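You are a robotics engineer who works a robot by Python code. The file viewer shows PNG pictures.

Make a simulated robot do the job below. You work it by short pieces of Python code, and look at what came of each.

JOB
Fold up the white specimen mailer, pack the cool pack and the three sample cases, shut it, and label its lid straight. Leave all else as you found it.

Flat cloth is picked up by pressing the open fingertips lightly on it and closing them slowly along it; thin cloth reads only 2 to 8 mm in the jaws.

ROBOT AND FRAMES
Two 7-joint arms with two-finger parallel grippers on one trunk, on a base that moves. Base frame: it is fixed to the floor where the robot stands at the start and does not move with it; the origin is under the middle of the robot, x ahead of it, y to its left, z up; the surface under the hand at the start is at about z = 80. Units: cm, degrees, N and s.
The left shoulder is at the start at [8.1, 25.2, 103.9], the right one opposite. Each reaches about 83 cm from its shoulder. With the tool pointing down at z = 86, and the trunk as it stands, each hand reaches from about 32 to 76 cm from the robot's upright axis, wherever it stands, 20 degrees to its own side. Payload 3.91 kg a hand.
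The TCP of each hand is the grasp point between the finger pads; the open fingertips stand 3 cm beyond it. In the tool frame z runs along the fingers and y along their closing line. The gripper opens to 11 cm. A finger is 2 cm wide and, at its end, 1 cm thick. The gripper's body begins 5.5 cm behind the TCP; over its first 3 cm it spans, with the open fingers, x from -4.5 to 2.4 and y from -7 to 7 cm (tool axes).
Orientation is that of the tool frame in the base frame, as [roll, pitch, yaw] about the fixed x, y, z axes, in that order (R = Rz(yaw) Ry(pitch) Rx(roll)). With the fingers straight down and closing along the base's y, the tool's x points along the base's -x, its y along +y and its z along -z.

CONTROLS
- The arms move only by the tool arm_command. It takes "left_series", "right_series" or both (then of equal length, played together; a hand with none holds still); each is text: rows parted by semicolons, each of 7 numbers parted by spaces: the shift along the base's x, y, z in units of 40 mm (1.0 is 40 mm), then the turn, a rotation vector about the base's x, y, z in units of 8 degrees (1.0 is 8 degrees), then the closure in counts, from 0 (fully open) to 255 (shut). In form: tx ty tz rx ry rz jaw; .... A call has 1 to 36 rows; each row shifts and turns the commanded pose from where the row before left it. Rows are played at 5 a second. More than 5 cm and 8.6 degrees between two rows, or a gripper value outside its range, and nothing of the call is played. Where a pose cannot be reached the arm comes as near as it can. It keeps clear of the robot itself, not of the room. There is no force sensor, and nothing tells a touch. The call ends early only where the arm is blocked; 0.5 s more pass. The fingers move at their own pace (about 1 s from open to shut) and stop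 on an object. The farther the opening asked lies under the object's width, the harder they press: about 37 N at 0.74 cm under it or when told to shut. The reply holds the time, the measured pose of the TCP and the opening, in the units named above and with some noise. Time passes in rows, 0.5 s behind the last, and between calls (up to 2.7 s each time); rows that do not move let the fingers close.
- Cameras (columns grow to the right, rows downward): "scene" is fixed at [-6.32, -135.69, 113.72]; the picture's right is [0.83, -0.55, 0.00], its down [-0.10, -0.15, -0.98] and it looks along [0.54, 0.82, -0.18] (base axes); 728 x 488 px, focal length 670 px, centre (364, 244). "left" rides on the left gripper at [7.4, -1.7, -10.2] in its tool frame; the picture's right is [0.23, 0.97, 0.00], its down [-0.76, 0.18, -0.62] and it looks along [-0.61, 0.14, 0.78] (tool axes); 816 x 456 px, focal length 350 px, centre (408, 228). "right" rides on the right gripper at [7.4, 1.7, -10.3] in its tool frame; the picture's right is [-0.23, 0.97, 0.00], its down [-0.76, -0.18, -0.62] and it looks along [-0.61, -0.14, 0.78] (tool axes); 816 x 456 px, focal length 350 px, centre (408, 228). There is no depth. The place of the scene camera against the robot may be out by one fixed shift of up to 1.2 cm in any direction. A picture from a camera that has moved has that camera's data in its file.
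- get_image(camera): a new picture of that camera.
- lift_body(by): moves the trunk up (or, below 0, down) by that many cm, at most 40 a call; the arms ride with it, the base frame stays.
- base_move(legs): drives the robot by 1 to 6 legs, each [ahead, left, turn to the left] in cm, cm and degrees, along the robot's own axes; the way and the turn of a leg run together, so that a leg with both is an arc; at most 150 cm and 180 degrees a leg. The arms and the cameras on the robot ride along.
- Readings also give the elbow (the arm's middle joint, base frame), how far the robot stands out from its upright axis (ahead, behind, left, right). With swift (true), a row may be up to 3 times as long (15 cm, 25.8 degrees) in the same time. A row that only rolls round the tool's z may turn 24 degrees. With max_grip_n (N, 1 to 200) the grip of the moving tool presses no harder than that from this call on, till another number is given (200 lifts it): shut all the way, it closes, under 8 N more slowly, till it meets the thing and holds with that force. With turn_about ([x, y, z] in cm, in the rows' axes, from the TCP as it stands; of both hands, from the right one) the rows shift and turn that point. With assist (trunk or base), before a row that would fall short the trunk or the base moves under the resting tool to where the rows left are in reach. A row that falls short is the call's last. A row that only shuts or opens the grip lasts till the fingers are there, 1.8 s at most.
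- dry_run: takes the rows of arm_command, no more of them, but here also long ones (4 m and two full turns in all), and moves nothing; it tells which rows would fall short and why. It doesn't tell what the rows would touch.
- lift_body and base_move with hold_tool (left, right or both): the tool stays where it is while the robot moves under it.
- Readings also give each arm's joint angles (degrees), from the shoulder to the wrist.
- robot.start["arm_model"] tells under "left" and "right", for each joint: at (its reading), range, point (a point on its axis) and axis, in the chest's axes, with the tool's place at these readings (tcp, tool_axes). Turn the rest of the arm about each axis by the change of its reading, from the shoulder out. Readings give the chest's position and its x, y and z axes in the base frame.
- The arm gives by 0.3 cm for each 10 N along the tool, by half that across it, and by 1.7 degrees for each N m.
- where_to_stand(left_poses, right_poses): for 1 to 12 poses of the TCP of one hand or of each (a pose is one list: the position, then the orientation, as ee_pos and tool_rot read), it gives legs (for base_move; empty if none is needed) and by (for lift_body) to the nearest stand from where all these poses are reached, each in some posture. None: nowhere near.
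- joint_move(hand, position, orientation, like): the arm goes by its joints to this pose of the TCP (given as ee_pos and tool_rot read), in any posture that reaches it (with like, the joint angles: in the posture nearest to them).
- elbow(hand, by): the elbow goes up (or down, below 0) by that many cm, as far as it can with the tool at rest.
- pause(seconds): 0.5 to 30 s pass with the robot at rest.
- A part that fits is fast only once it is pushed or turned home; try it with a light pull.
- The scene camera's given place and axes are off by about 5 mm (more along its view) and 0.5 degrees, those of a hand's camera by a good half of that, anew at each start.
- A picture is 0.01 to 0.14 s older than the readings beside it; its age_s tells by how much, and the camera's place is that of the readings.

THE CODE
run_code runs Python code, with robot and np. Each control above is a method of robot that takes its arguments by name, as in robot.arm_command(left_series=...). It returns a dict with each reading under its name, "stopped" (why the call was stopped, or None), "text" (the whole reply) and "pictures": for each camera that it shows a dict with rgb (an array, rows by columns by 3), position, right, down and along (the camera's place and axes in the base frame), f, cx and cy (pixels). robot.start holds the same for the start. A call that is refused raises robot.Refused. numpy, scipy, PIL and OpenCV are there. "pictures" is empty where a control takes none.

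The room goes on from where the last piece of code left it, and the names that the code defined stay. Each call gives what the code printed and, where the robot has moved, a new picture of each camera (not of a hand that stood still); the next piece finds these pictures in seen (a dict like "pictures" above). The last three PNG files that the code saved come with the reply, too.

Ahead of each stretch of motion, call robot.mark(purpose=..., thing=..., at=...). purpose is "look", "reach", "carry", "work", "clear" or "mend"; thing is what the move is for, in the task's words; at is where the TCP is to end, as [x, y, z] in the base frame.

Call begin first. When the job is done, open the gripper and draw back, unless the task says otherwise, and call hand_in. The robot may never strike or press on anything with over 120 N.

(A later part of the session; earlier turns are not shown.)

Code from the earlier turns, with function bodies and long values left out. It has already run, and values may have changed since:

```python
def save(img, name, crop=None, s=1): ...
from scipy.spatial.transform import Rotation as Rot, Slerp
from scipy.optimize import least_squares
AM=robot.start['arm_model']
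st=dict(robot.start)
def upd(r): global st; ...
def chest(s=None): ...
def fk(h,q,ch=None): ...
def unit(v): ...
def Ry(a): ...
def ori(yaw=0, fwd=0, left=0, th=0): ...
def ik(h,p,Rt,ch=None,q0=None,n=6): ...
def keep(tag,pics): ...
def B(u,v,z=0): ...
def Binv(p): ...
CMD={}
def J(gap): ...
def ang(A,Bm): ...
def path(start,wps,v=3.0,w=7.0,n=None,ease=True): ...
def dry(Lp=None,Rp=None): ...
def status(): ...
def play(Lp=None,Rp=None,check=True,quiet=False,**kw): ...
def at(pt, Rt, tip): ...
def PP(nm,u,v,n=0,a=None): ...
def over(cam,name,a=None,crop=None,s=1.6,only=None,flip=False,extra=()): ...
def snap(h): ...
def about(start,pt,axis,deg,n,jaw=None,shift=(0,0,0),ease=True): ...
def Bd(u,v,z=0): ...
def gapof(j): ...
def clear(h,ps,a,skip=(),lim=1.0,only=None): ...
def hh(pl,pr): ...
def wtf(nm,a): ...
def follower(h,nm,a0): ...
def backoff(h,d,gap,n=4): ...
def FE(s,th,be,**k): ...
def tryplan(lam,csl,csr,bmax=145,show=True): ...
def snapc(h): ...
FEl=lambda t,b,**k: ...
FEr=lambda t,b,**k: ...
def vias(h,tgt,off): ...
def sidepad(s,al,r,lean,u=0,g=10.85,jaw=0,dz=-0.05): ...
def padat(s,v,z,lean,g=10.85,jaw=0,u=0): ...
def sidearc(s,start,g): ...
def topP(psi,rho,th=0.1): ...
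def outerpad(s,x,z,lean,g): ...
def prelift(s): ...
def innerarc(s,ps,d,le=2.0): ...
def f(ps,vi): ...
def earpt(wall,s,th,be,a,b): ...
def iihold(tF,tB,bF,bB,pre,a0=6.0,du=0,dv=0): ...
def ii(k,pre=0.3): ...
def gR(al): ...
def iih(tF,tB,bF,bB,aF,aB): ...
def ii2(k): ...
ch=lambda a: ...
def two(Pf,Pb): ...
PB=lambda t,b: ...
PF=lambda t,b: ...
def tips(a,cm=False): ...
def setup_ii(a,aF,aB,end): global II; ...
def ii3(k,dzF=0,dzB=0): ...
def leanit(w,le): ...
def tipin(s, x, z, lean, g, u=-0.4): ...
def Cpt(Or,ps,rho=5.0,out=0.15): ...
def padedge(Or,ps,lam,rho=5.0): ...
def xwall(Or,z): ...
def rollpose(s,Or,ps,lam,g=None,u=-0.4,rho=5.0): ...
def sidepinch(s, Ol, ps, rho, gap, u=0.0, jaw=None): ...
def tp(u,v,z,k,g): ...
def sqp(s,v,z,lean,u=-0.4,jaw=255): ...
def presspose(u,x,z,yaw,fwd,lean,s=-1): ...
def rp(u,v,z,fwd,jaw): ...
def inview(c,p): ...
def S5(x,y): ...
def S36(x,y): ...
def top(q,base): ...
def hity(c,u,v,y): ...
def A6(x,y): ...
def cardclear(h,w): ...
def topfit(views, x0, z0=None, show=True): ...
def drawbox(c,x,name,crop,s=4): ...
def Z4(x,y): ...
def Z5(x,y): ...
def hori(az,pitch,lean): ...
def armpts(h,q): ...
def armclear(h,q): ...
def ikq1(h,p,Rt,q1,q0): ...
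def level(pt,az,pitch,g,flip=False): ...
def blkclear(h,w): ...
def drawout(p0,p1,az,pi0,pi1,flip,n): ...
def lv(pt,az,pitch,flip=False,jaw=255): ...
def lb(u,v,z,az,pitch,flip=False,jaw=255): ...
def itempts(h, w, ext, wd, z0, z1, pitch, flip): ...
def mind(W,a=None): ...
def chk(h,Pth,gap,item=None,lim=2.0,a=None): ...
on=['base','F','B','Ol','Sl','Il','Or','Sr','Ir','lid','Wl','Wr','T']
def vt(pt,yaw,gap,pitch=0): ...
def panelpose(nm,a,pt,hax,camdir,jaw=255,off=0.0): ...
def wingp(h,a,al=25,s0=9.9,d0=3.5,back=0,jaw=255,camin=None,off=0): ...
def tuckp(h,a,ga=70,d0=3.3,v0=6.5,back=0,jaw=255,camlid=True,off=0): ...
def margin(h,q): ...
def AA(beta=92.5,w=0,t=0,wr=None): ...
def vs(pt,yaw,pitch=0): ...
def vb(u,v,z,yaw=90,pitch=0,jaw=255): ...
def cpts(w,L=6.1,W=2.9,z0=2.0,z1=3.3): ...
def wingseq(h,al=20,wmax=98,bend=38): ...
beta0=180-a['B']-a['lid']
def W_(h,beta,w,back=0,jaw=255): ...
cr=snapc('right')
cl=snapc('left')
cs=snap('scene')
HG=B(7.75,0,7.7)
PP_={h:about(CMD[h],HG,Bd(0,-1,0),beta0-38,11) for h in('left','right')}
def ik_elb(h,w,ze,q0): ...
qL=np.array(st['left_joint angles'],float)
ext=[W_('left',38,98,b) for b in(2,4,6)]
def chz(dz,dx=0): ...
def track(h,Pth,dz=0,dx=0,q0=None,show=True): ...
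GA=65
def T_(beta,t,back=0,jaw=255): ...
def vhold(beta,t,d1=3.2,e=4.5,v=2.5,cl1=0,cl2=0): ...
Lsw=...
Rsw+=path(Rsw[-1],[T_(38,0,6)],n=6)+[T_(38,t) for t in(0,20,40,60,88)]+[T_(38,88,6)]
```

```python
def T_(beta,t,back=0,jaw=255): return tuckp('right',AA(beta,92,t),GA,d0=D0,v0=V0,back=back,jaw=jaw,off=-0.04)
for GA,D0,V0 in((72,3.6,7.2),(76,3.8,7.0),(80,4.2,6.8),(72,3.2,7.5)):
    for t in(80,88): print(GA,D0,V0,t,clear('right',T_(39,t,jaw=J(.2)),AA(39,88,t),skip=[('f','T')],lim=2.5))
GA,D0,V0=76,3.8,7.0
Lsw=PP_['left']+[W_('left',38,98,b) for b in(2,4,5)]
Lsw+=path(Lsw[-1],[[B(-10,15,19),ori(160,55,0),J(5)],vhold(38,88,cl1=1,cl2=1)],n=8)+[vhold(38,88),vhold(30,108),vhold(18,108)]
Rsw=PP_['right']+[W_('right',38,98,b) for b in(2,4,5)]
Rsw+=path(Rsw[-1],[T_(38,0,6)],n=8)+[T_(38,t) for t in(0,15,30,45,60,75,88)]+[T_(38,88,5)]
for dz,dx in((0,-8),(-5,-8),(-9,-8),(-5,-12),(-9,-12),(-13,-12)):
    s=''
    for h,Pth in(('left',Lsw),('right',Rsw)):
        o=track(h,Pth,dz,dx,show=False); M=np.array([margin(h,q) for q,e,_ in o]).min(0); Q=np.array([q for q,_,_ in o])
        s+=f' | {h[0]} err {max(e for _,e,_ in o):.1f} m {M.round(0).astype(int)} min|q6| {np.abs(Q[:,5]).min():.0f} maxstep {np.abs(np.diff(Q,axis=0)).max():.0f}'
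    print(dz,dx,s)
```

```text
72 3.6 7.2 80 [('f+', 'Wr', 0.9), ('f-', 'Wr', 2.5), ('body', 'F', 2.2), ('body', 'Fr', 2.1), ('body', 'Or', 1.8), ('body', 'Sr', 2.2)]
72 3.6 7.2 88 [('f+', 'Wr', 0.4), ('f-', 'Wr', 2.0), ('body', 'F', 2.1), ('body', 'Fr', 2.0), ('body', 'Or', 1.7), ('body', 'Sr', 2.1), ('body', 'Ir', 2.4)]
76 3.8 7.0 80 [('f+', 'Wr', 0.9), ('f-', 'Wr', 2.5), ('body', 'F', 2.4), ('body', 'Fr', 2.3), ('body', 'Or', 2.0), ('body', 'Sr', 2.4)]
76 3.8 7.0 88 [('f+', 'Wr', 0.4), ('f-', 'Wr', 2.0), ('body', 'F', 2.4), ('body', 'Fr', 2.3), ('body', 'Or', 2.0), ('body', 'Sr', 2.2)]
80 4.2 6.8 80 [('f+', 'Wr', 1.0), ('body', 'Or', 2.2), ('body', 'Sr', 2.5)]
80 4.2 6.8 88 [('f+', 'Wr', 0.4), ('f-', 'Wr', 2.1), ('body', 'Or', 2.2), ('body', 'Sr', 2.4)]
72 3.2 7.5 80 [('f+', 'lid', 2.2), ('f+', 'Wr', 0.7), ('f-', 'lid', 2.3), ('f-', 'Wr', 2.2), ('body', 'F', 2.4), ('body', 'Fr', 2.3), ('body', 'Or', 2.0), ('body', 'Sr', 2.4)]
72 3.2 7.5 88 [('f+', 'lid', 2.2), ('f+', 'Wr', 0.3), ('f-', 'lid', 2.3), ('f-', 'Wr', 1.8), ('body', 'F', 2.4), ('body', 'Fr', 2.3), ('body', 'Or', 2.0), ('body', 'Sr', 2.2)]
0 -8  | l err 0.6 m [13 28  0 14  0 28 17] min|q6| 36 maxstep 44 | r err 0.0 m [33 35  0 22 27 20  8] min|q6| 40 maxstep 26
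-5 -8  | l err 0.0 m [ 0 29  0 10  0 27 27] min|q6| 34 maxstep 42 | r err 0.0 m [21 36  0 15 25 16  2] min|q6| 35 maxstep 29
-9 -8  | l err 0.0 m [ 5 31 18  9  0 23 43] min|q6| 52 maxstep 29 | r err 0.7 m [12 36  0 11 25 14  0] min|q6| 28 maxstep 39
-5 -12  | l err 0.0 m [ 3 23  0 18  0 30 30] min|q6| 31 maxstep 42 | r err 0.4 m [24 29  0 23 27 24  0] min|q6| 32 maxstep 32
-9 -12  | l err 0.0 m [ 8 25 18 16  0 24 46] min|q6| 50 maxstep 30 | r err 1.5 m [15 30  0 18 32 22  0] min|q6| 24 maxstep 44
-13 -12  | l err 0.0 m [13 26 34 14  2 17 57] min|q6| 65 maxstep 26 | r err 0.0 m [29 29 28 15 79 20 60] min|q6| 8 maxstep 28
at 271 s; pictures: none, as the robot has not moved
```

```python
for camlid in(True,False):
  def T_(beta,t,back=0,jaw=255): return tuckp('right',AA(beta,92,t),GA,d0=D0,v0=V0,back=back,jaw=jaw,off=-0.04,camlid=camlid)
  Rsw=PP_['right']+[W_('right',38,98,b) for b in(2,4,5)]
  print('camlid',camlid,'turn',ang(Rsw[-1][1],T_(38,0)[1]))
  Rsw+=path(Rsw[-1],[T_(38,0,6)],n=12)+[T_(38,t) for t in(0,15,30,45,60,75,88)]+[T_(38,88,5)]
  for dz,dx in((-9,-8),(-12,-10)):
    print(dz,dx); o=track('right',Rsw,dz,dx,show=False)
    for i in range(10,len(o),2): print('   ',i,o[i][0].round(0),round(o[i][1],2),o[i][2][3].round(0),o[i][2][5].round(0))
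```

```text
camlid True turn 109.20216942193721
-9 -8
    10 [ 125.   24. -110.  118.   14.  -92.  116.] 0.0 [ 32. -36. 108.] [33. -7. 98.]
    12 [ 126.   24. -109.  126.   15.  -99.  117.] 0.0 [ 32. -36. 108.] [29. -7. 99.]
    14 [ 127.   26. -111.  129.   12.  -97.  115.] 0.0 [ 32. -37. 109.] [28. -8. 99.]
    16 [ 133.   34. -120.  133.   -4.  -82.  108.] 0.0 [ 30. -41. 111.] [ 28. -14.  98.]
    18 [ 138.   43. -128.  133.  -21.  -61.  104.] 0.0 [ 26. -46. 112.] [ 30. -19.  98.]
    20 [ 141.   51. -130.  128.  -43.  -38.  107.] 0.0 [ 23. -50. 112.] [ 33. -24.  98.]
    22 [ 145.   54. -132.  120.  -89.  -23.  141.] 0.0 [ 21. -51. 113.] [ 38. -28. 100.]
    24 [ 158.   45. -147.  109. -125.  -38.  171.] 0.0 [ 22. -48. 119.] [ 42. -31. 103.]
    26 [ 152.   37. -141.  104. -124.  -37.  170.] 0.0 [ 26. -44. 119.] [ 45. -26. 103.]
    28 [ 139.   45. -128.  107. -123.  -32.  131.] 0.0 [ 26. -47. 112.] [ 43. -26.  98.]
    30 [ 126.   46. -119.  103. -128.  -36.   99.] 0.0 [ 26. -47. 107.] [ 43. -26.  94.]
    32 [ 118.   43. -114.   94. -135.  -46.   77.] 0.0 [ 27. -46. 104.] [ 46. -26.  90.]
-12 -10
    10 [ 130.   25. -107.  117.   17.  -89.  112.] 0.0 [ 31. -37. 106.] [33. -7. 98.]
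    12 [ 131.   25. -106.  124.   19.  -96.  114.] 0.0 [ 31. -37. 107.] [29. -7. 99.]
    14 [ 132.   27. -107.  128.   16.  -95.  112.] 0.0 [ 30. -38. 107.] [28. -8. 99.]
    16 [ 137.   36. -116.  132.    1.  -78.  104.] 0.0 [ 28. -42. 109.] [ 28. -14.  98.]
    18 [ 141.   45. -122.  132.  -15.  -56.   99.] 0.0 [ 24. -47. 109.] [ 30. -19.  98.]
    20 [ 141.   53. -121.  126.  -34.  -31.  100.] 0.0 [ 21. -50. 109.] [ 33. -24.  98.]
    22 [113.  60. -83. 117. -48.   4.  93.] 0.0 [ 18. -52. 100.] [ 38. -28. 100.]
    24 [105.  56. -67. 106. -38.  33.  70.] 0.0 [ 20. -51.  98.] [ 42. -31. 103.]
    26 [108.  47. -70. 101. -42.  33.  71.] 0.0 [ 24. -48.  98.] [ 45. -26. 103.]
    28 [ 94.  46. -59. 105. -47.  29.  39.] 0.0 [ 22. -47.  92.] [ 43. -26.  98.]
    30 [ 79.  39. -44. 102. -49.  35.   2.] 0.0 [ 20. -45.  86.] [ 43. -26.  94.]
    32 [ 72.  29. -34.  93. -49.  47. -32.] 0.0 [ 20. -40.  82.] [ 46. -26.  90.]
camlid False turn 119.33739099137942
-9 -8
    10 [ 125.   24. -110.  118.   14.  -92.  116.] 0.0 [ 32. -36. 108.] [33. -7. 98.]
    12 [ 126.   24. -109.  126.   15.  -99.  117.] 0.0 [ 32. -36. 108.] [29. -7. 99.]
    14 [ 126.   27. -106.  128.   18.  -96.  118.] 0.0 [ 32. -38. 108.] [ 29.  -8. 101.]
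    16 [125.  38. -96. 130.  30. -78. 120.] 0.0 [ 29. -43. 108.] [ 31. -13. 105.]
    18 [123.  48. -90. 128.  46. -58. 119.] 0.0 [ 26. -48. 107.] [ 34. -18. 108.]
    20 [121.  54. -86. 122.  70. -40. 109.] 0.0 [ 23. -50. 106.] [ 37. -23. 108.]
    22 [111.  57. -77. 115. 104. -33.  87.] 0.0 [ 21. -52. 104.] [ 40. -28. 107.]
    24 [ 97.  56. -62. 108. 132. -37.  70.] 0.0 [ 20. -51.  99.] [ 43. -31. 104.]
    26 [ 97.  47. -65. 104. 131. -33.  72.] 0.0 [ 24. -48.  98.] [ 45. -26. 103.]
    28 [ 83.  45. -53. 107. 127. -30.  40.] 0.0 [ 22. -47.  92.] [ 43. -26.  98.]
    30 [ 69.  37. -40. 103. 127. -37.   1.] 0.0 [ 20. -44.  86.] [ 43. -26.  94.]
    32 [ 64.  27. -30.  94. 128. -49. -34.] 0.0 [ 19. -39.  82.] [ 46. -26.  90.]
-12 -10
    10 [ 130.   25. -107.  117.   17.  -89.  112.] 0.0 [ 31. -37. 106.] [33. -7. 98.]
    12 [ 131.   25. -106.  124.   19.  -96.  114.] 0.0 [ 31. -37. 107.] [29. -7. 99.]
    14 [ 131.   28. -103.  127.   22.  -94.  115.] 0.0 [ 30. -38. 107.] [ 29.  -8. 101.]
    16 [129.  38. -93. 128.  36. -77. 117.] 0.0 [ 28. -43. 106.] [ 31. -13. 105.]
    18 [127.  47. -86. 124.  53. -59. 114.] 0.0 [ 24. -47. 105.] [ 34. -18. 108.]
    20 [123.  53. -80. 119.  76. -44. 105.] 0.0 [ 22. -50. 104.] [ 37. -23. 108.]
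    22 [114.  55. -71. 112. 105. -38.  87.] 0.0 [ 21. -51. 101.] [ 40. -28. 107.]
    24 [102.  53. -59. 105. 130. -41.  75.] 0.0 [ 20. -50.  97.] [ 43. -31. 104.]
    26 [102.  45. -62. 101. 129. -36.  77.] 0.0 [ 24. -47.  95.] [ 45. -26. 103.]
    28 [ 89.  44. -52. 105. 125. -32.  45.] 0.0 [ 22. -47.  90.] [ 43. -26.  98.]
    30 [ 75.  36. -39. 102. 125. -38.   7.] 0.0 [ 20. -43.  84.] [ 43. -26.  94.]
    32 [ 70.  27. -30.  93. 126. -50. -29.] 0.0 [ 20. -39.  81.] [ 46. -26.  90.]
at 271 s; pictures: none, as the robot has not moved
```

```python
BE=40
PP_={h:about(CMD[h],HG,Bd(0,-1,0),beta0-BE,11) for h in('left','right')}
GA,D0,V0=100,5.0,6.5
for camlid in(True,False):
  def T_(beta,t,back=0,jaw=255): return tuckp('right',AA(beta,92,t),GA,d0=D0,v0=V0,back=back,jaw=jaw,off=-0.04,camlid=camlid)
  Rsw=PP_['right']+[W_('right',BE,98,b) for b in(2,4,5)]
  print('camlid',camlid,'turn',ang(Rsw[-1][1],T_(BE,0)[1]),[clear('right',T_(BE,t,jaw=J(.2)),AA(BE,88,t),skip=[('f','T')],lim=2) for t in(0,40,80,88)])
  Rsw+=path(Rsw[-1],[T_(BE,0,6)],n=12)+[T_(BE,t) for t in(0,15,30,45,60,75,88)]+[T_(BE,88,5)]
  for dz,dx in((-8,-7),):
    print(dz,dx); o=track('right',Rsw,dz,dx,show=False)
    for i in range(10,len(o),2): print('   ',i,o[i][0].round(0),round(o[i][1],2),o[i][2][3].round(0),o[i][2][5].round(0))
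```

```text
camlid True turn 119.65959850988406 [[], [], [('f+', 'Wr', 0.6)], [('f+', 'Wr', 0.2), ('f-', 'Wr', 1.8)]]
-8 -7
    10 [ 124.   24. -110.  119.   15.  -92.  116.] 0.0 [ 33. -36. 109.] [34. -7. 99.]
    12 [ 125.   24. -109.  126.   17.  -99.  117.] 0.0 [ 33. -36. 109.] [ 30.  -7. 100.]
    14 [ 126.   26. -111.  130.   12.  -97.  116.] 0.0 [ 33. -37. 110.] [ 29.  -8. 100.]
    16 [ 130.   35. -122.  133.  -11.  -80.  113.] 0.0 [ 30. -42. 111.] [ 29. -14.  97.]
    18 [ 132.   44. -129.  128.  -39.  -59.  118.] 0.0 [ 27. -47. 111.] [ 32. -21.  95.]
    20 [ 135.   48. -134.  118.  -75.  -45.  140.] 0.0 [ 25. -48. 112.] [ 37. -26.  94.]
    22 [ 141.   42. -143.  104. -108.  -55.  165.] 0.0 [ 27. -46. 114.] [ 44. -30.  95.]
    24 [ 142.   35. -147.   89. -125.  -72.  172.] 1.11 [ 29. -43. 116.] [ 50. -31.  96.]
    26 [ 144.   26. -147.   87. -123.  -72.  172.] 0.16 [ 31. -38. 117.] [ 51. -26.  98.]
    28 [ 142.   28. -144.   87. -131.  -68.  145.] 0.0 [ 31. -39. 116.] [ 51. -26.  98.]
    30 [ 140.   30. -141.   87. -138.  -63.  119.] 0.0 [ 31. -40. 115.] [ 51. -26.  97.]
    32 [ 137.   32. -136.   86. -144.  -57.   94.] 0.0 [ 31. -41. 114.] [ 51. -26.  97.]
camlid False turn 135.66014356679037 [[], [], [('f-', 'Wr', 0.6)], [('f+', 'Wr', 1.8), ('f-', 'Wr', 0.2)]]
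-8 -7
    10 [ 124.   24. -110.  119.   15.  -92.  116.] 0.0 [ 33. -36. 109.] [34. -7. 99.]
    12 [ 125.   24. -109.  126.   17.  -99.  117.] 0.0 [ 33. -36. 109.] [ 30.  -7. 100.]
    14 [ 125.   27. -105.  129.   20.  -95.  118.] 0.0 [ 33. -38. 109.] [ 29.  -8. 102.]
    16 [124.  41. -96. 129.  36. -69. 115.] 0.0 [ 29. -45. 109.] [ 33. -14. 106.]
    18 [123.  50. -91. 122.  62. -45. 103.] 0.0 [ 25. -49. 108.] [ 38. -20. 108.]
    20 [112.  53. -80. 111. 104. -38.  71.] 0.0 [ 24. -50. 105.] [ 43. -26. 107.]
    22 [ 98.  50. -65.  98. 135. -49.  50.] 0.0 [ 24. -49. 100.] [ 48. -30. 104.]
    24 [ 90.  44. -57.  86. 154. -62.  45.] 0.0 [ 25. -46.  96.] [ 52. -32.  99.]
    26 [ 89.  37. -58.  87. 156. -57.  47.] 0.0 [ 26. -43.  94.] [ 51. -26.  98.]
    28 [ 86.  36. -54.  87. 147. -60.  22.] 0.0 [ 26. -43.  93.] [ 51. -26.  98.]
    30 [ 84.  35. -50.  87. 138. -63.  -4.] 0.0 [ 26. -42.  92.] [ 51. -26.  97.]
    32 [ 82.  33. -47.  86. 130. -63. -28.] 0.0 [ 26. -42.  91.] [ 51. -26.  96.]
at 271 s; pictures: none, as the robot has not moved
```

```python
robot.mark(purpose='work',thing='lid',at=[round(float(v),1) for v in CMD['right'][0]])
r=upd(robot.base_move(legs=[[-7,0,0]],hold_tool='both')); print(r['stopped'],st['robot x, y, heading']); status()
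if not r['stopped']:
    r=upd(robot.lift_body(by=-8,hold_tool='both')); print(r['stopped']); status()
cr=snap('right'); cl=snap('left'); cs=snap('scene')
over(cs,'s.png',a=AA(beta0,98),only=on,crop=(180,120,360,300),s=5); save(cr,'r.png'); save(cl,'l.png')
```

```text
None [-5.32, 0.15, -0.0]
left box [ 4.16 10.32 20.62] err [-0.05 -0.11  0.06] rot [-0.1 -0.  -0.1] gap 0.22 q [126.6, 18.3, -105.8, 68.8, -89.3, 74.5, 58.6] elb [32.55, 32.81, 121.59]
right box [  4.24 -10.34  20.82] err [0.02 0.1  0.26] rot [-0.1  0.   0.1] gap 0.23 q [120.0, 11.7, -94.0, 63.2, 81.4, -81.9, 60.3] elb [33.38, -29.12, 118.64]
t 273.3 chest [-1.5, -0.0, 116.72]
None
left box [ 4.18 10.33 20.66] err [-0.03 -0.11  0.1 ] rot [-0.2 -0.  -0.3] gap 0.22 q [140.1, 19.6, -101.5, 70.8, -86.0, 82.6, 58.0] elb [32.95, 33.39, 117.14]
right box [  4.29 -10.33  20.85] err [0.07 0.1  0.29] rot [-0.1 -0.1  0.2] gap 0.23 q [133.4, 12.6, -89.6, 65.3, 84.7, -89.9, 60.2] elb [34.31, -29.25, 114.19]
t 275.2 chest [0.39, 0.04, 108.61]
at 275 s; pictures: scene, s.png, r.png, l.png
```

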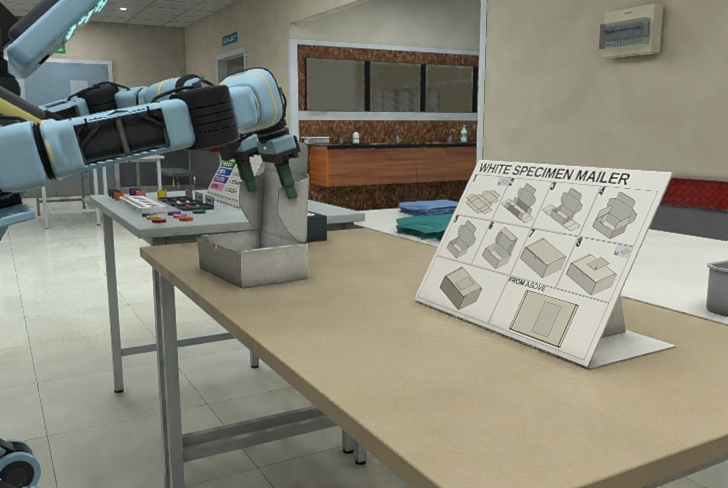

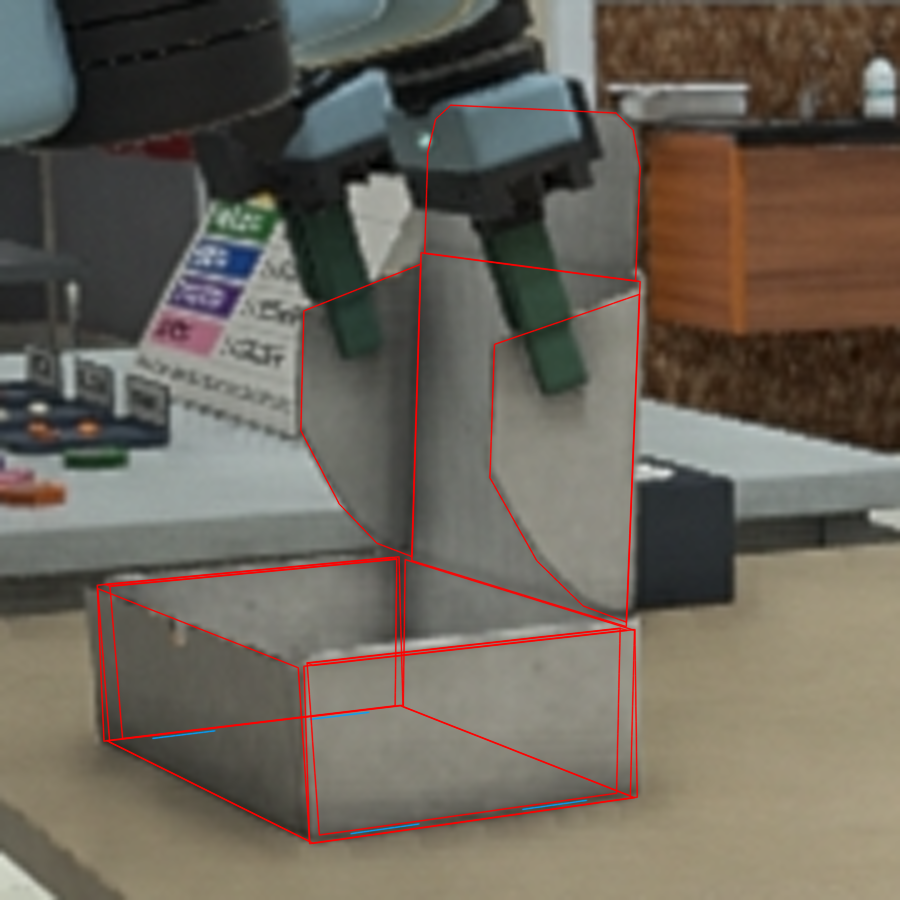

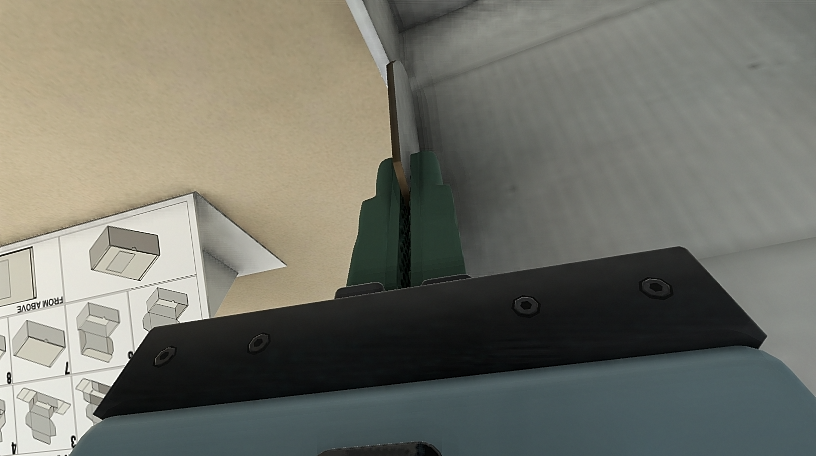

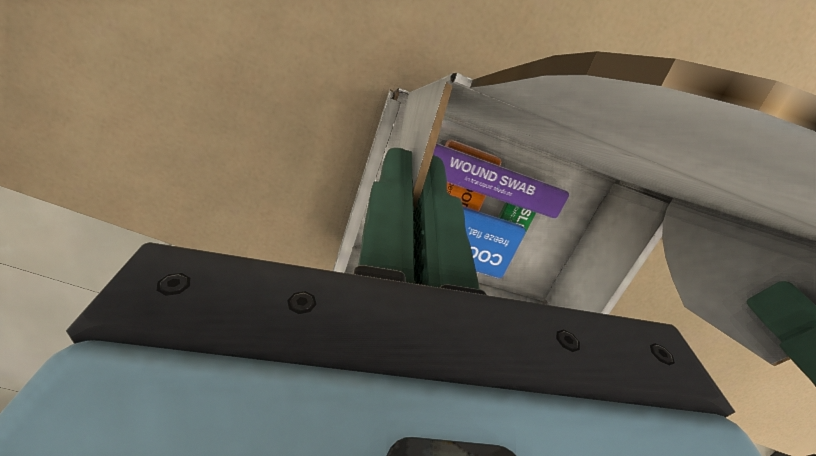

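```python
def T_(beta,t,back=0,jaw=255): return tuckp('right',AA(beta,92,t),GA,d0=D0,v0=V0,back=back,jaw=jaw,off=-0.04,camlid=False)
PP_={h:about(CMD[h],HG,Bd(0,-1,0),beta0-BE,11,shift=(0,0,-0.08)) for h in('left','right')}
Lsw=PP_['left']+[W_('left',BE,98,b) for b in(2,4,5)]
Lsw+=path(Lsw[-1],[[B(-10,15,19),ori(160,55,0),J(5)],vhold(BE,85,cl1=1,cl2=1)],n=14)+[vhold(BE,85),vhold(30,108),vhold(18,108)]
Rsw=PP_['right']+[W_('right',BE,98,b) for b in(2,4,5)]
Rsw+=path(Rsw[-1],[T_(BE,0,6)],n=12)+[T_(BE,t) for t in(0,15,30,45,60,75,85)]+[T_(BE,85,5)]
tl=dry(Lsw,None); tr=dry(None,Rsw); print(tl,'|',tr)
robot.mark(purpose='work',thing='lid',at=[round(float(v),1) for v in PP_['right'][-1][0]])
r=play(PP_['left'],PP_['right'])
cr=snapc('right'); cl=snapc('left'); cs=snap('scene'); keep('b40',{'left':cl,'right':cr,'scene':cs})
over(cs,'s.png',a=AA(BE,98),only=on,crop=(150,150,330,300),s=5)
```

```text
every row is in reach | every row is in reach
left box [-4.76 10.45 12.54] err [-0.06  0.01  0.11] rot [ 0.1  0.2 -0.3] gap 0.22 q [136.3, 29.4, -122.1, 124.8, -162.9, 85.3, 123.8] elb [32.01, 39.39, 113.29]
right box [ -4.65 -10.41  12.6 ] err [0.04 0.02 0.17] rot [-0.   0.3  0.2] gap 0.23 q [126.2, 24.2, -109.9, 120.0, 16.5, -91.7, 116.0] elb [33.42, -36.22, 108.69]
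t 277.9 chest [0.35, 0.09, 108.33]
at 278 s; pictures: scene, right, left, s.png
```

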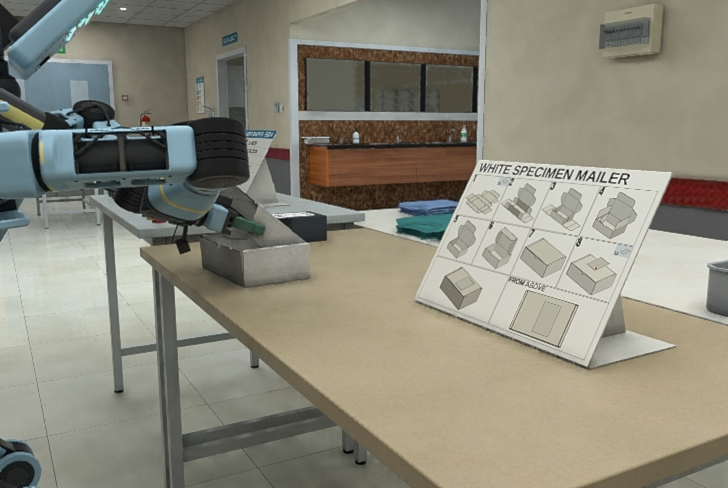

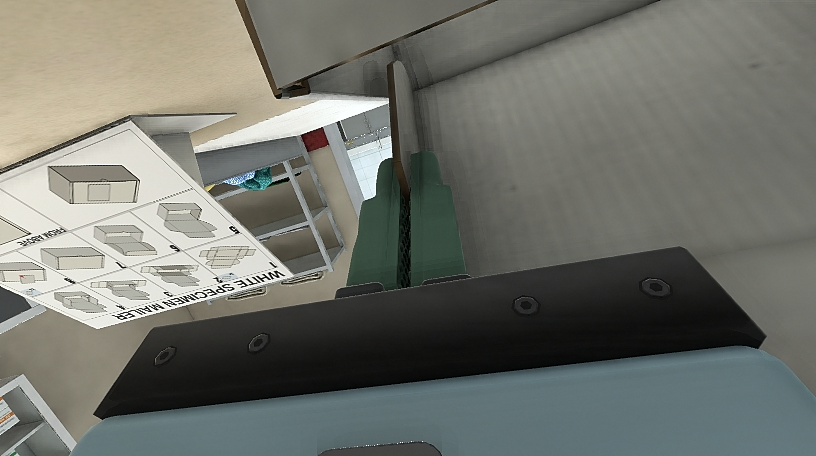

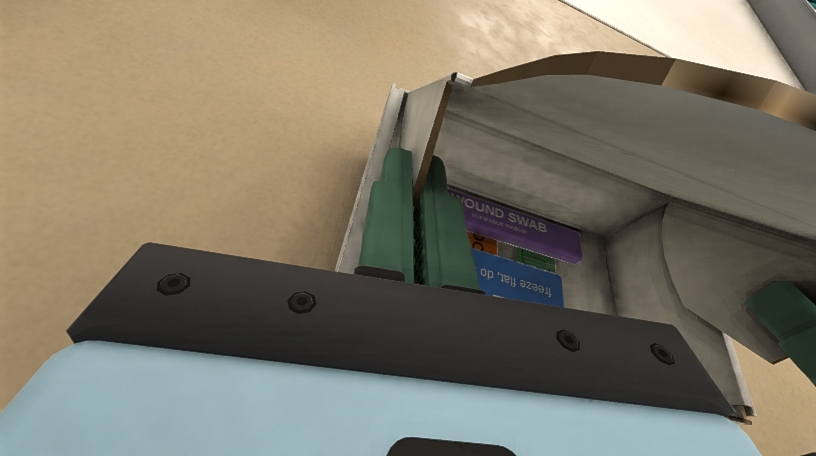

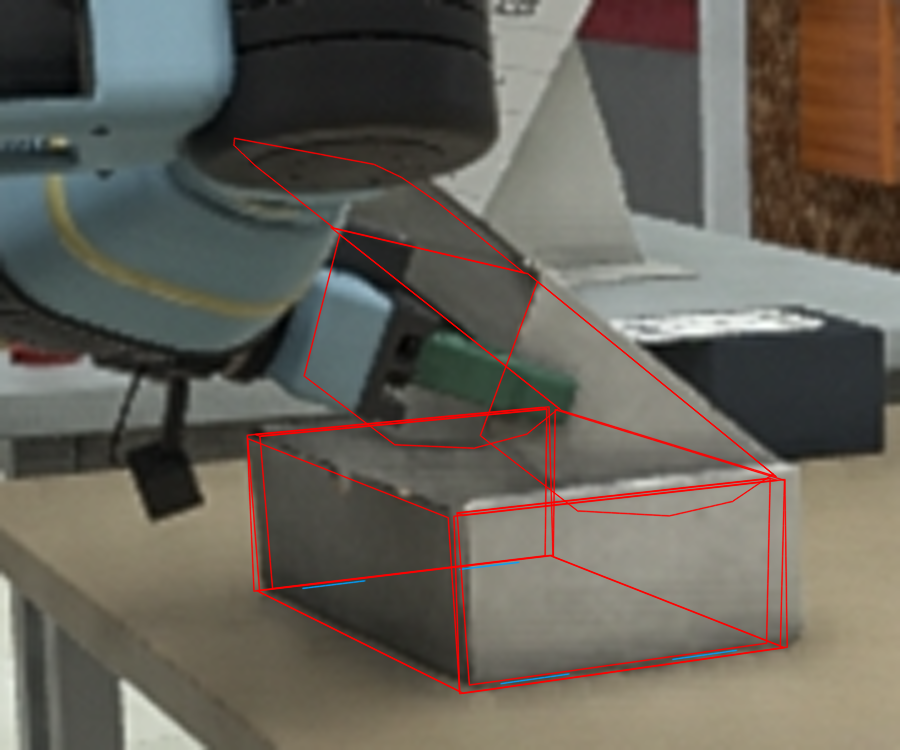

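```python
def backoff(w,d,jaw=None): return [w[0]-w[1][:,2]*d,w[1],w[2] if jaw is None else jaw]
def slerp(R0,R1,k): return Slerp([0,1],Rot.from_matrix([R0,R1]))(k).as_matrix()
a40=AA(BE,98,0,wr=90)
w0=backoff(CMD['right'],0,J(1.3)); w1=backoff(CMD['right'],4.6,J(1.5)); pre=T_(BE,0,5.5,J(3)); pre[0]=pre[0]+[0,0,0.15]
print(Binv(w1[0]),Binv(pre[0]))
m1=[B(-10.5,-14.5,14.5),slerp(w1[1],pre[1],0.15),J(1.8)]; m2=[B(-10,-18,17.5),slerp(w1[1],pre[1],0.55),J(2.4)]
Rp=[w0]+path(w0,[w1,m1,m2,pre],v=2.5,w=7.5)
for i,w in enumerate(Rp): print(i,Binv(w[0]).round(1),clear('right',w,a40,lim=1.6),hh(CMD['left'],w))
print(dry(None,Rp)); o=track('right',Rp,show=4)
```

```text
[ -9.00726321 -10.21501494  14.01202185] [ -6.26791941 -14.8708659   19.80227469]
0 [ -4.7 -10.4  12.4] [('f+', 'Wr', 0.9), ('f-', 'Wr', -0.1), ('body', 'T', 1.3)] 5.5
1 [ -6.2 -10.3  13. ] [('f+', 'Wr', 1.1), ('f-', 'Wr', -0.1)] 5.5
2 [ -8.6 -10.2  13.9] [('f+', 'Wr', 1.5), ('f-', 'Wr', 0.9)] 5.8
3 [ -9.6 -10.7  14.2] [] 7.4
4 [-10.2 -12.7  14.3] [] 10.6
5 [-10.5 -14.4  14.5] [] 13.1
6 [-10.5 -15.2  14.8] [] 14.4
7 [-10.5 -15.9  15.1] [] 15.6
8 [-10.4 -16.6  15.6] [] 17.1
9 [-10.3 -17.1  16.1] [] 18.5
10 [-10.2 -17.6  16.5] [] 18.9
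11 [-10.1 -17.9  17. ] [] 19.1
12 [-10.  -18.   17.4] [] 19.2
13 [ -9.9 -18.   17.7] [] 19.2
14 [ -9.7 -17.9  18. ] [] 19.2
15 [ -9.3 -17.7  18.4] [] 19.2
16 [ -8.9 -17.4  18.7] [] 19.1
17 [ -8.4 -17.1  18.9] [] 19.0
18 [ -7.8 -16.6  19.2] [] 18.7
19 [ -7.2 -16.   19.5] [] 18.1
20 [ -6.6 -15.3  19.7] [] 17.3
21 [ -6.3 -14.9  19.8] [] 16.9
every row is in reach
0 [ 126.   24. -110.  120.   16.  -92.  116.] 0.0 elb [ 33. -36. 109.] wr [34. -7. 99.]
4 [ 127.   35. -104.  134.   23.  -89.  119.] 0.0 elb [ 31. -42. 109.] wr [ 29. -12. 103.]
8 [129.  56. -98. 133.  48. -53. 109.] 0.0 elb [ 23. -51. 109.] wr [ 33. -22. 107.]
12 [124.  63. -92. 120. 100. -35.  73.] 0.0 elb [ 20. -54. 108.] wr [ 39. -29. 108.]
16 [107.  59. -75. 104. 142. -45.  45.] 0.0 elb [ 21. -52. 103.] wr [ 45. -33. 105.]
20 [ 96.  46. -66.  87. 164. -60.  40.] 0.0 elb [ 25. -47.  97.] wr [ 52. -32.  99.]
21 [ 93.  44. -62.  84. 164. -62.  42.] 0.0 elb [ 25. -46.  96.] wr [ 52. -31.  98.]
at 278 s; pictures: scene
```

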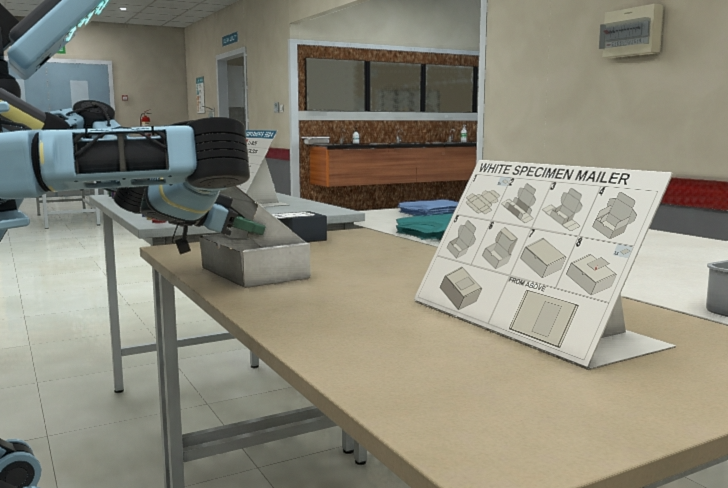

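```python
robot.mark(purpose='reach',thing='tuck flap of the lid',at=[round(float(v),1) for v in Rp[-1][0]])
r=play(None,Rp)
cr=snapc('right'); cl=snapc('left'); cs=snap('scene'); keep('pretuck',{'left':cl,'right':cr,'scene':cs})
over(cr,'r.png',a=AA(BE,92),only=on,crop=(200,0,700,300),s=2.6)
```

```text
left box [-4.76 10.46 12.5 ] err [-0.06  0.02  0.07] rot [-0.   0.2 -0.4] gap 0.22 q [135.6, 29.4, -122.3, 124.6, -163.4, 85.0, 124.2] elb [32.08, 39.42, 113.46]
right box [ -6.21 -14.8   19.87] err [0.06 0.07 0.07] rot [-0.  -0.2  0.1] gap 2.93 q [89.4, 41.9, -56.5, 84.0, 159.0, -63.7, 44.7] elb [25.14, -45.81, 95.08]
t 283.0 chest [0.3, 0.06, 108.78]
at 283 s; pictures: scene, right, r.png
```

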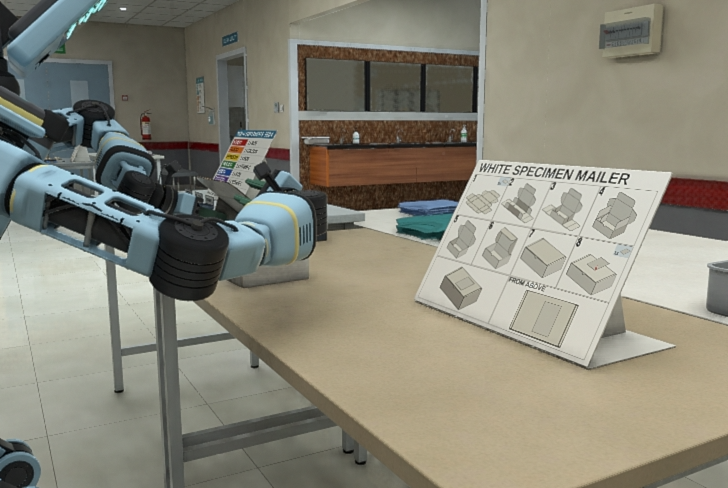

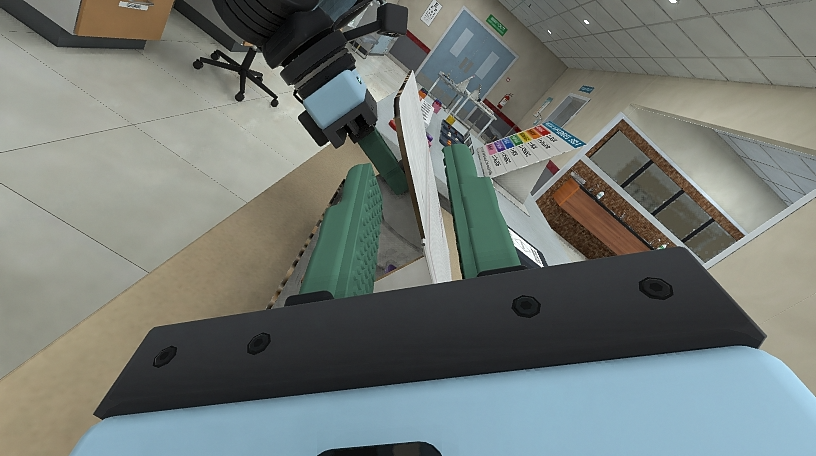

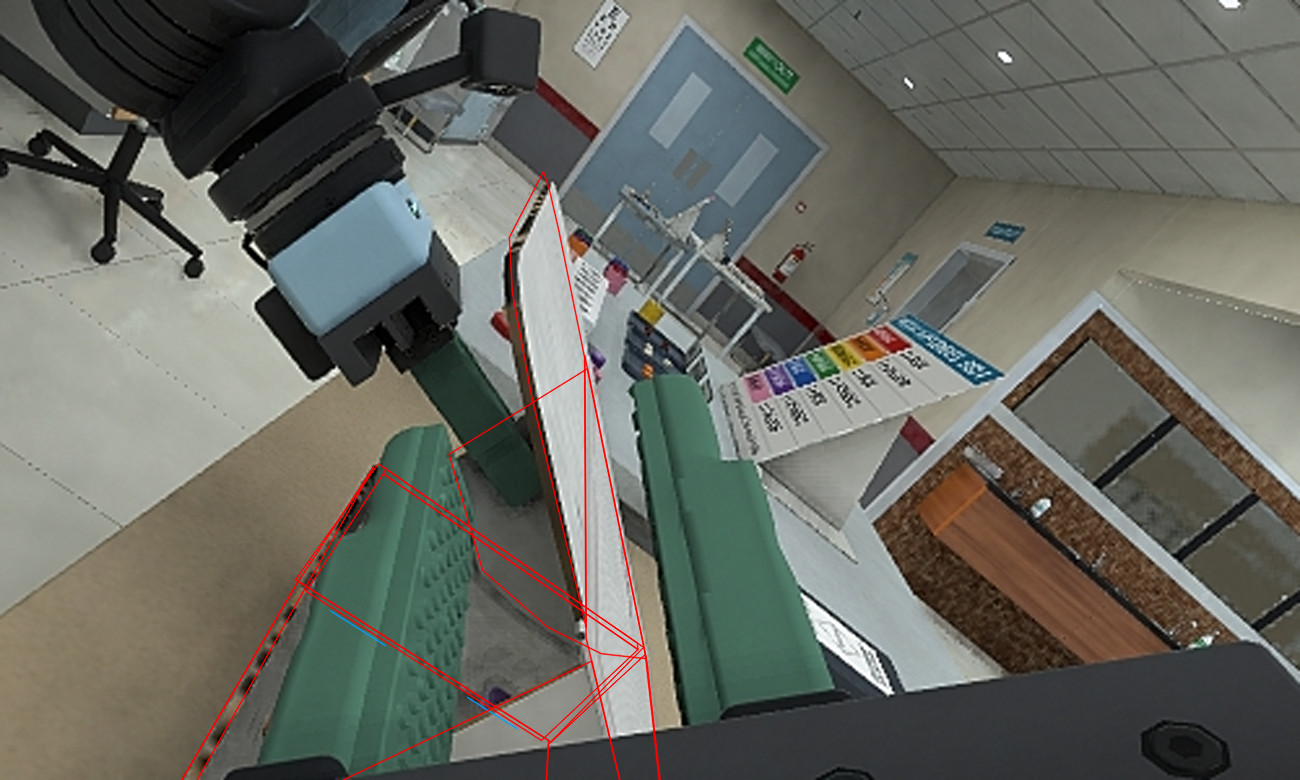

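```python
def T_(beta,t,back=0,jaw=255): return tuckp('right',AA(beta,92,t),GA,d0=D0,v0=V0,back=back,jaw=jaw,off=0.06,camlid=False)
for t in(28,32,36): print(t,clear('left',[CMD['left'][0],CMD['left'][1],J(.2)],AA(BE,98,t),only=['T'],lim=3))
Rp=path(CMD['right'],[T_(BE,0,2.5,J(2.3)),T_(BE,0,0,J(1.6))],n=4)+[T_(BE,0,0,255)]*2
robot.mark(purpose='reach',thing='tuck flap of the lid',at=[round(float(v),1) for v in Rp[-1][0]])
r=play(None,Rp,max_grip_n=40)
assert 0.1<st['right_finger_gap']<0.4
TH=PP('T',30.15,0,0.05,AA(BE,92,0)); T0=list(CMD['right'])
Rp=about(T0,TH,Bd(0,-1,0),34,7)
robot.mark(purpose='work',thing='tuck flap of the lid',at=[round(float(v),1) for v in Rp[-1][0]])
r=play(None,Rp)
cr=snapc('right'); cl=snapc('left'); cs=snap('scene'); keep('t34',{'left':cl,'right':cr,'scene':cs})
over(cr,'r.png',a=AA(BE,92,34),only=on,crop=(200,0,700,300),s=2.6); over(cl,'l.png',a=AA(BE,98,34,wr=90),only=on,s=1.6)
```

```text
28 [('f+', 'T', 3.0), ('body', 'T', 0.8)]
32 [('f+', 'T', 2.6), ('f-', 'T', 2.8), ('body', 'T', 0.4)]
36 [('f+', 'T', 2.2), ('f-', 'T', 2.4), ('body', 'T', 0.0)]
left box [-4.77 10.46 12.54] err [-0.07  0.02  0.11] rot [ 0.   0.2 -0.1] gap 0.22 q [135.6, 29.3, -122.3, 124.6, -163.4, 85.1, 124.2] elb [32.08, 39.42, 113.46]
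right box [-6.97 -9.32 20.32] err [0.1  0.14 0.13] rot [ 0.2 -0.   0. ] gap 0.21 q [84.1, 33.9, -48.3, 87.4, 146.7, -59.2, 52.9] elb [26.4, -41.99, 91.64]
t 284.9 chest [0.29, 0.06, 108.82]
left box [-4.78 10.45 12.54] err [-0.08  0.01  0.11] rot [-0.  -0.3 -0.3] gap 0.22 q [135.6, 29.4, -122.4, 124.7, -163.9, 85.4, 124.4] elb [31.96, 39.51, 113.66]
right box [-8.16 -9.29 17.97] err [-0.04  0.16  0.18] rot [-0.   0.4  0.1] gap 0.21 q [79.2, 30.7, -40.4, 88.3, 134.0, -66.0, 26.6] elb [25.35, -40.53, 89.57]
t 286.8 chest [0.3, 0.06, 108.73]
at 287 s; pictures: scene, right, r.png, l.png
```

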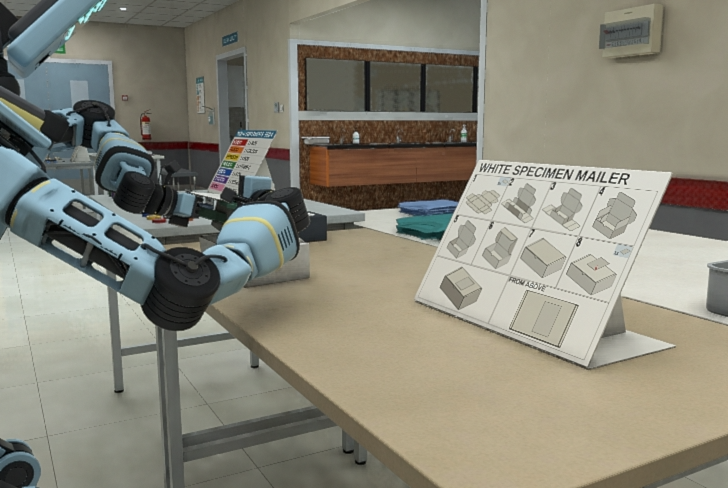

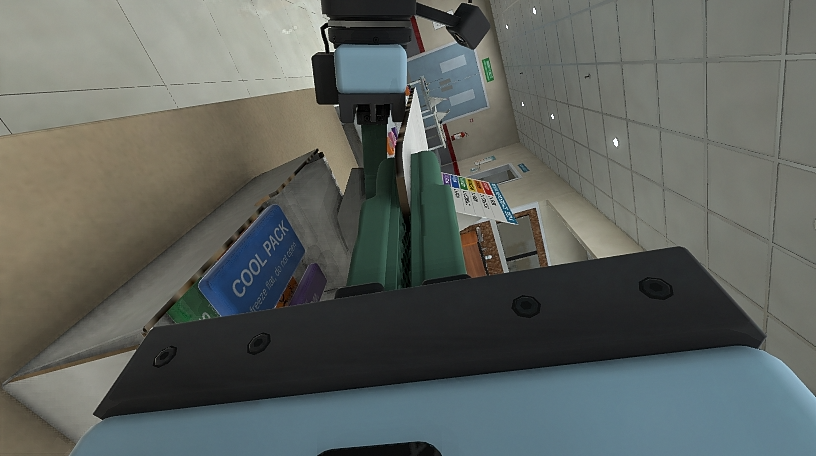

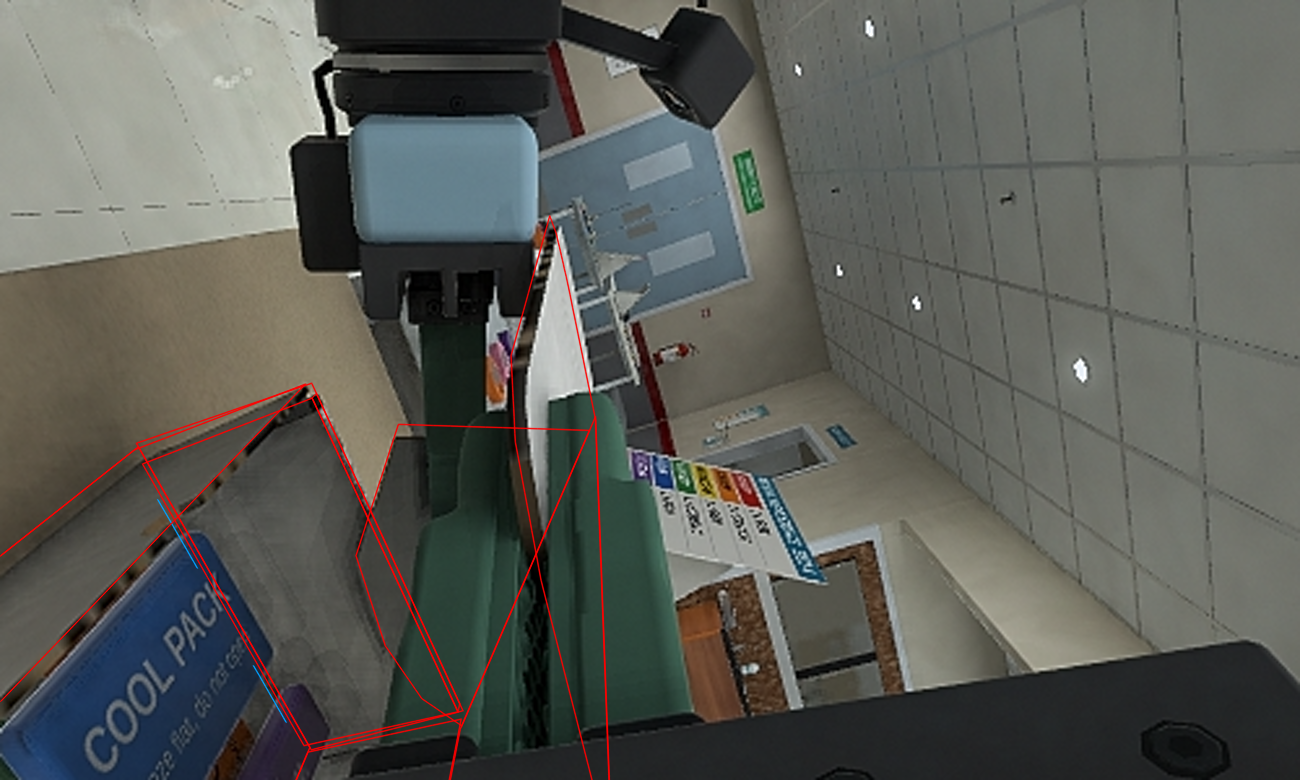

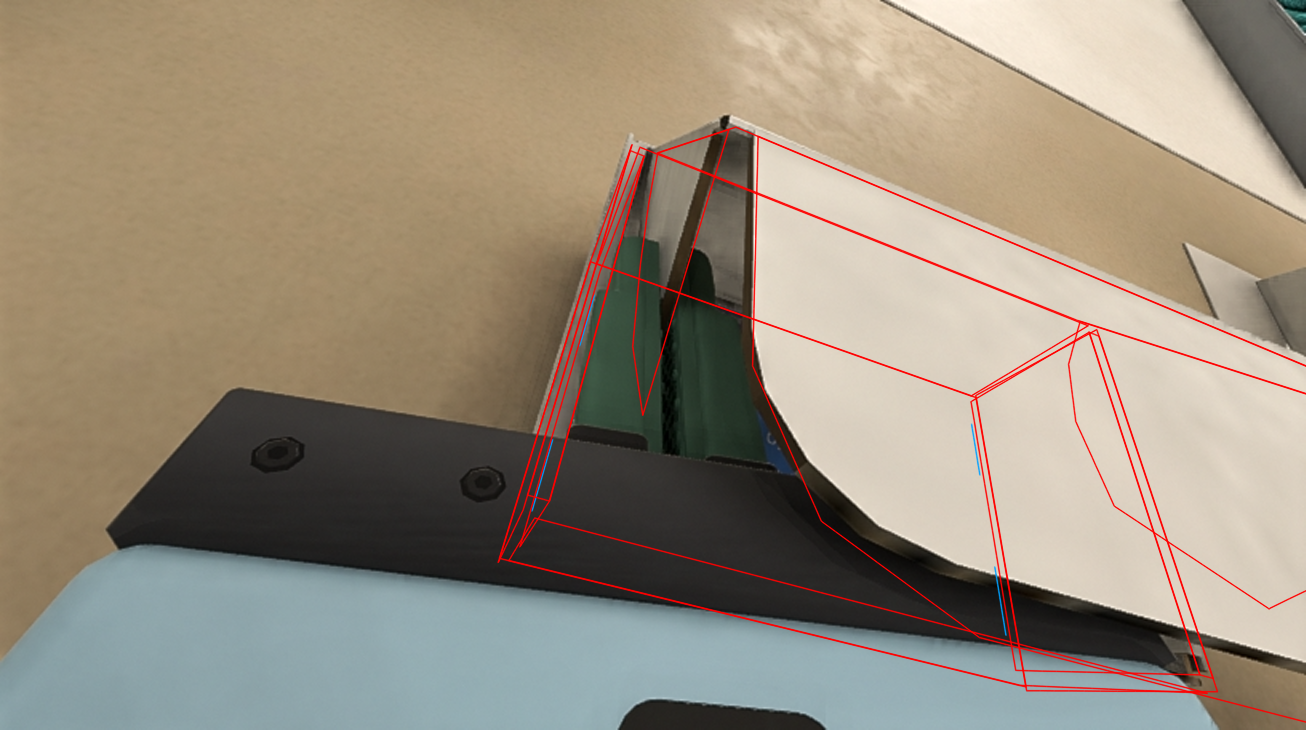

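```python
TF=83
w0=backoff(CMD['left'],0,J(1.3)); w1=backoff(CMD['left'],4.6,J(1.5))
VH=vhold(BE,TF,cl1=0.3,cl2=0.3,v=3.0); pre=vhold(BE,TF,cl1=0.9,cl2=0.9,v=3.0); pre[0]=pre[0]+[0,0,3.2]
m1=[B(-10.5,15,15.5),slerp(w1[1],pre[1],0.15),J(2)]; m2=[B(-9.5,14,22.5),slerp(w1[1],pre[1],0.55),J(4.5)]
Lp=[w0]+path(w0,[w1,m1,m2,pre,VH],v=2.6,w=7.5)
k0=6; fold=about(CMD['right'],TH,Bd(0,-1,0),TF-34,9); Rp=[CMD['right']]*k0+fold
for i,w in enumerate(Lp):
    wr=Rp[min(i,len(Rp)-1)]; t=34+ang(wr[1],CMD['right'][1])
    print(i,round(t),Binv(w[0]).round(1),gapof(w[2]),clear('left',w,AA(BE,90,t),lim=1.4),hh(w,wr))
print(dry(Lp,Rp)); o=track('left',Lp,show=5); o=track('right',Rp,show=7)
```

```text
0 34 [-4.7 10.4 12.4] 1.3 [('f+', 'Wl', 0.9), ('f-', 'Wl', -0.1), ('body', 'T', 0.2)] 11.4
1 34 [-6.3 10.3 12.9] 1.4 [('f+', 'Wl', 1.1), ('f-', 'Wl', -0.1), ('body', 'T', 0.2)] 11.5
2 34 [-8.6 10.2 13.8] 1.5 [('f-', 'Wl', 0.9)] 11.9
3 34 [-9.7 11.3 14.5] 1.7 [] 13.4
4 34 [-10.4  14.1  15.1] 1.9 [] 16.5
5 34 [-10.5  15.   15.8] 2.1 [] 17.7
6 37 [-10.4  14.9  17. ] 2.5 [] 18.0
7 43 [-10.3  14.8  18.4] 2.9 [('f+', 'T', 1.1)] 18.1
8 49 [-10.2  14.7  19.9] 3.3 [] 17.7
9 55 [-10.   14.5  21.2] 3.7 [] 17.6
10 62 [-9.7 14.3 22.2] 4.1 [] 17.5
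11 68 [-9.5 14.  22.5] 4.5 [] 17.4
12 74 [-8.9 13.2 22.5] 4.9 [] 16.8
13 80 [-7.9 11.5 22.5] 5.3 [] 15.4
14 83 [-6.7  9.4 22.4] 5.7 [] 13.7
15 83 [-5.4  7.2 22.3] 6.1 [] 11.8
16 83 [-4.2  5.2 22.2] 6.5 [] 10.3
17 83 [-3.3  3.7 22. ] 6.9 [] 9.3
18 83 [-2.8  3.  21.8] 7.3 [] 9.2
19 83 [-2.8  3.  19.8] 6.8 [] 8.6
20 83 [-2.8  3.  18.1] 6.5 [('f+', 'T', 0.4), ('f-', 'lid', 0.4)] 8.3
every row is in reach
0 [ 135.   29. -122.  124. -164.   85.  124.] 0.0 elb [ 32.  39. 113.] wr [34. 12. 99.]
5 [ 151.   46. -127.  139. -154.   67.  103.] 0.0 elb [ 25.  48. 118.] wr [ 29.  20. 105.]
10 [ 169.   46. -128.  124.  -93.   45.   34.] 0.0 elb [ 20.  47. 125.] wr [ 36.  22. 117.]
15 [ 155.   25. -115.   90.  -60.   69.  -18.] 0.0 elb [ 29.  37. 124.] wr [ 48.  13. 121.]
20 [ 144.    8. -114.   64.  -56.   87.  -42.] 0.0 elb [ 33.  27. 119.] wr [ 55.   5. 117.]
0 [ 79.  31. -40.  88. 134. -66.  26.] 0.0 elb [ 25. -41.  89.] wr [ 51. -26.  97.]
7 [ 78.  30. -39.  88. 132. -67.  18.] 0.0 elb [ 25. -40.  89.] wr [ 51. -26.  97.]
14 [ 76.  28. -36.  87. 121. -70. -18.] 0.0 elb [ 25. -39.  88.] wr [ 51. -26.  97.]
at 287 s; pictures: scene
```

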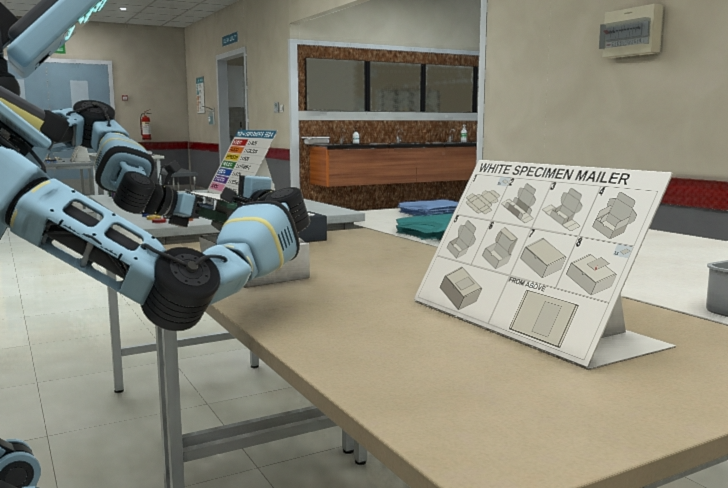

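```python
m1=[B(-10.5,15.7,15.5),slerp(w1[1],pre[1],0.15),J(2)]; m2=[B(-9.5,14.7,22.5),slerp(w1[1],pre[1],0.55),J(4.5)]
Lp=[w0]+path(w0,[w1,m1,m2,pre],v=2.6,w=7.5)
robot.mark(purpose='work',thing='tuck flap of the lid',at=[round(float(v),1) for v in Rp[-1][0]])
r=play(Lp,Rp)
cr=snapc('right'); cl=snapc('left'); cs=snap('scene'); keep('t83',{'left':cl,'right':cr,'scene':cs})
over(cr,'r.png',a=AA(BE,90,TF),only=on,crop=(100,0,700,340),s=2.2); over(cl,'l.png',a=AA(BE,90,TF),only=on,crop=(100,0,750,340),s=2.0)
```

```text
left box [-2.98  2.81 21.92] err [-0.14 -0.19  0.13] rot [-0.2  0.4  0. ] gap 7.35 q [141.0, 9.2, -101.1, 61.9, -64.7, 95.9, -38.5] elb [33.73, 27.65, 118.51]
right box [-6.83 -9.35 14.45] err [0.17 0.11 0.2 ] rot [-0.2  0.1 -0.2] gap 0.21 q [76.0, 27.4, -35.3, 86.7, 120.5, -70.3, -17.9] elb [24.84, -38.96, 88.02]
t 291.7 chest [0.23, 0.08, 108.86]
at 292 s; pictures: scene, right, left, r.png, l.png
```

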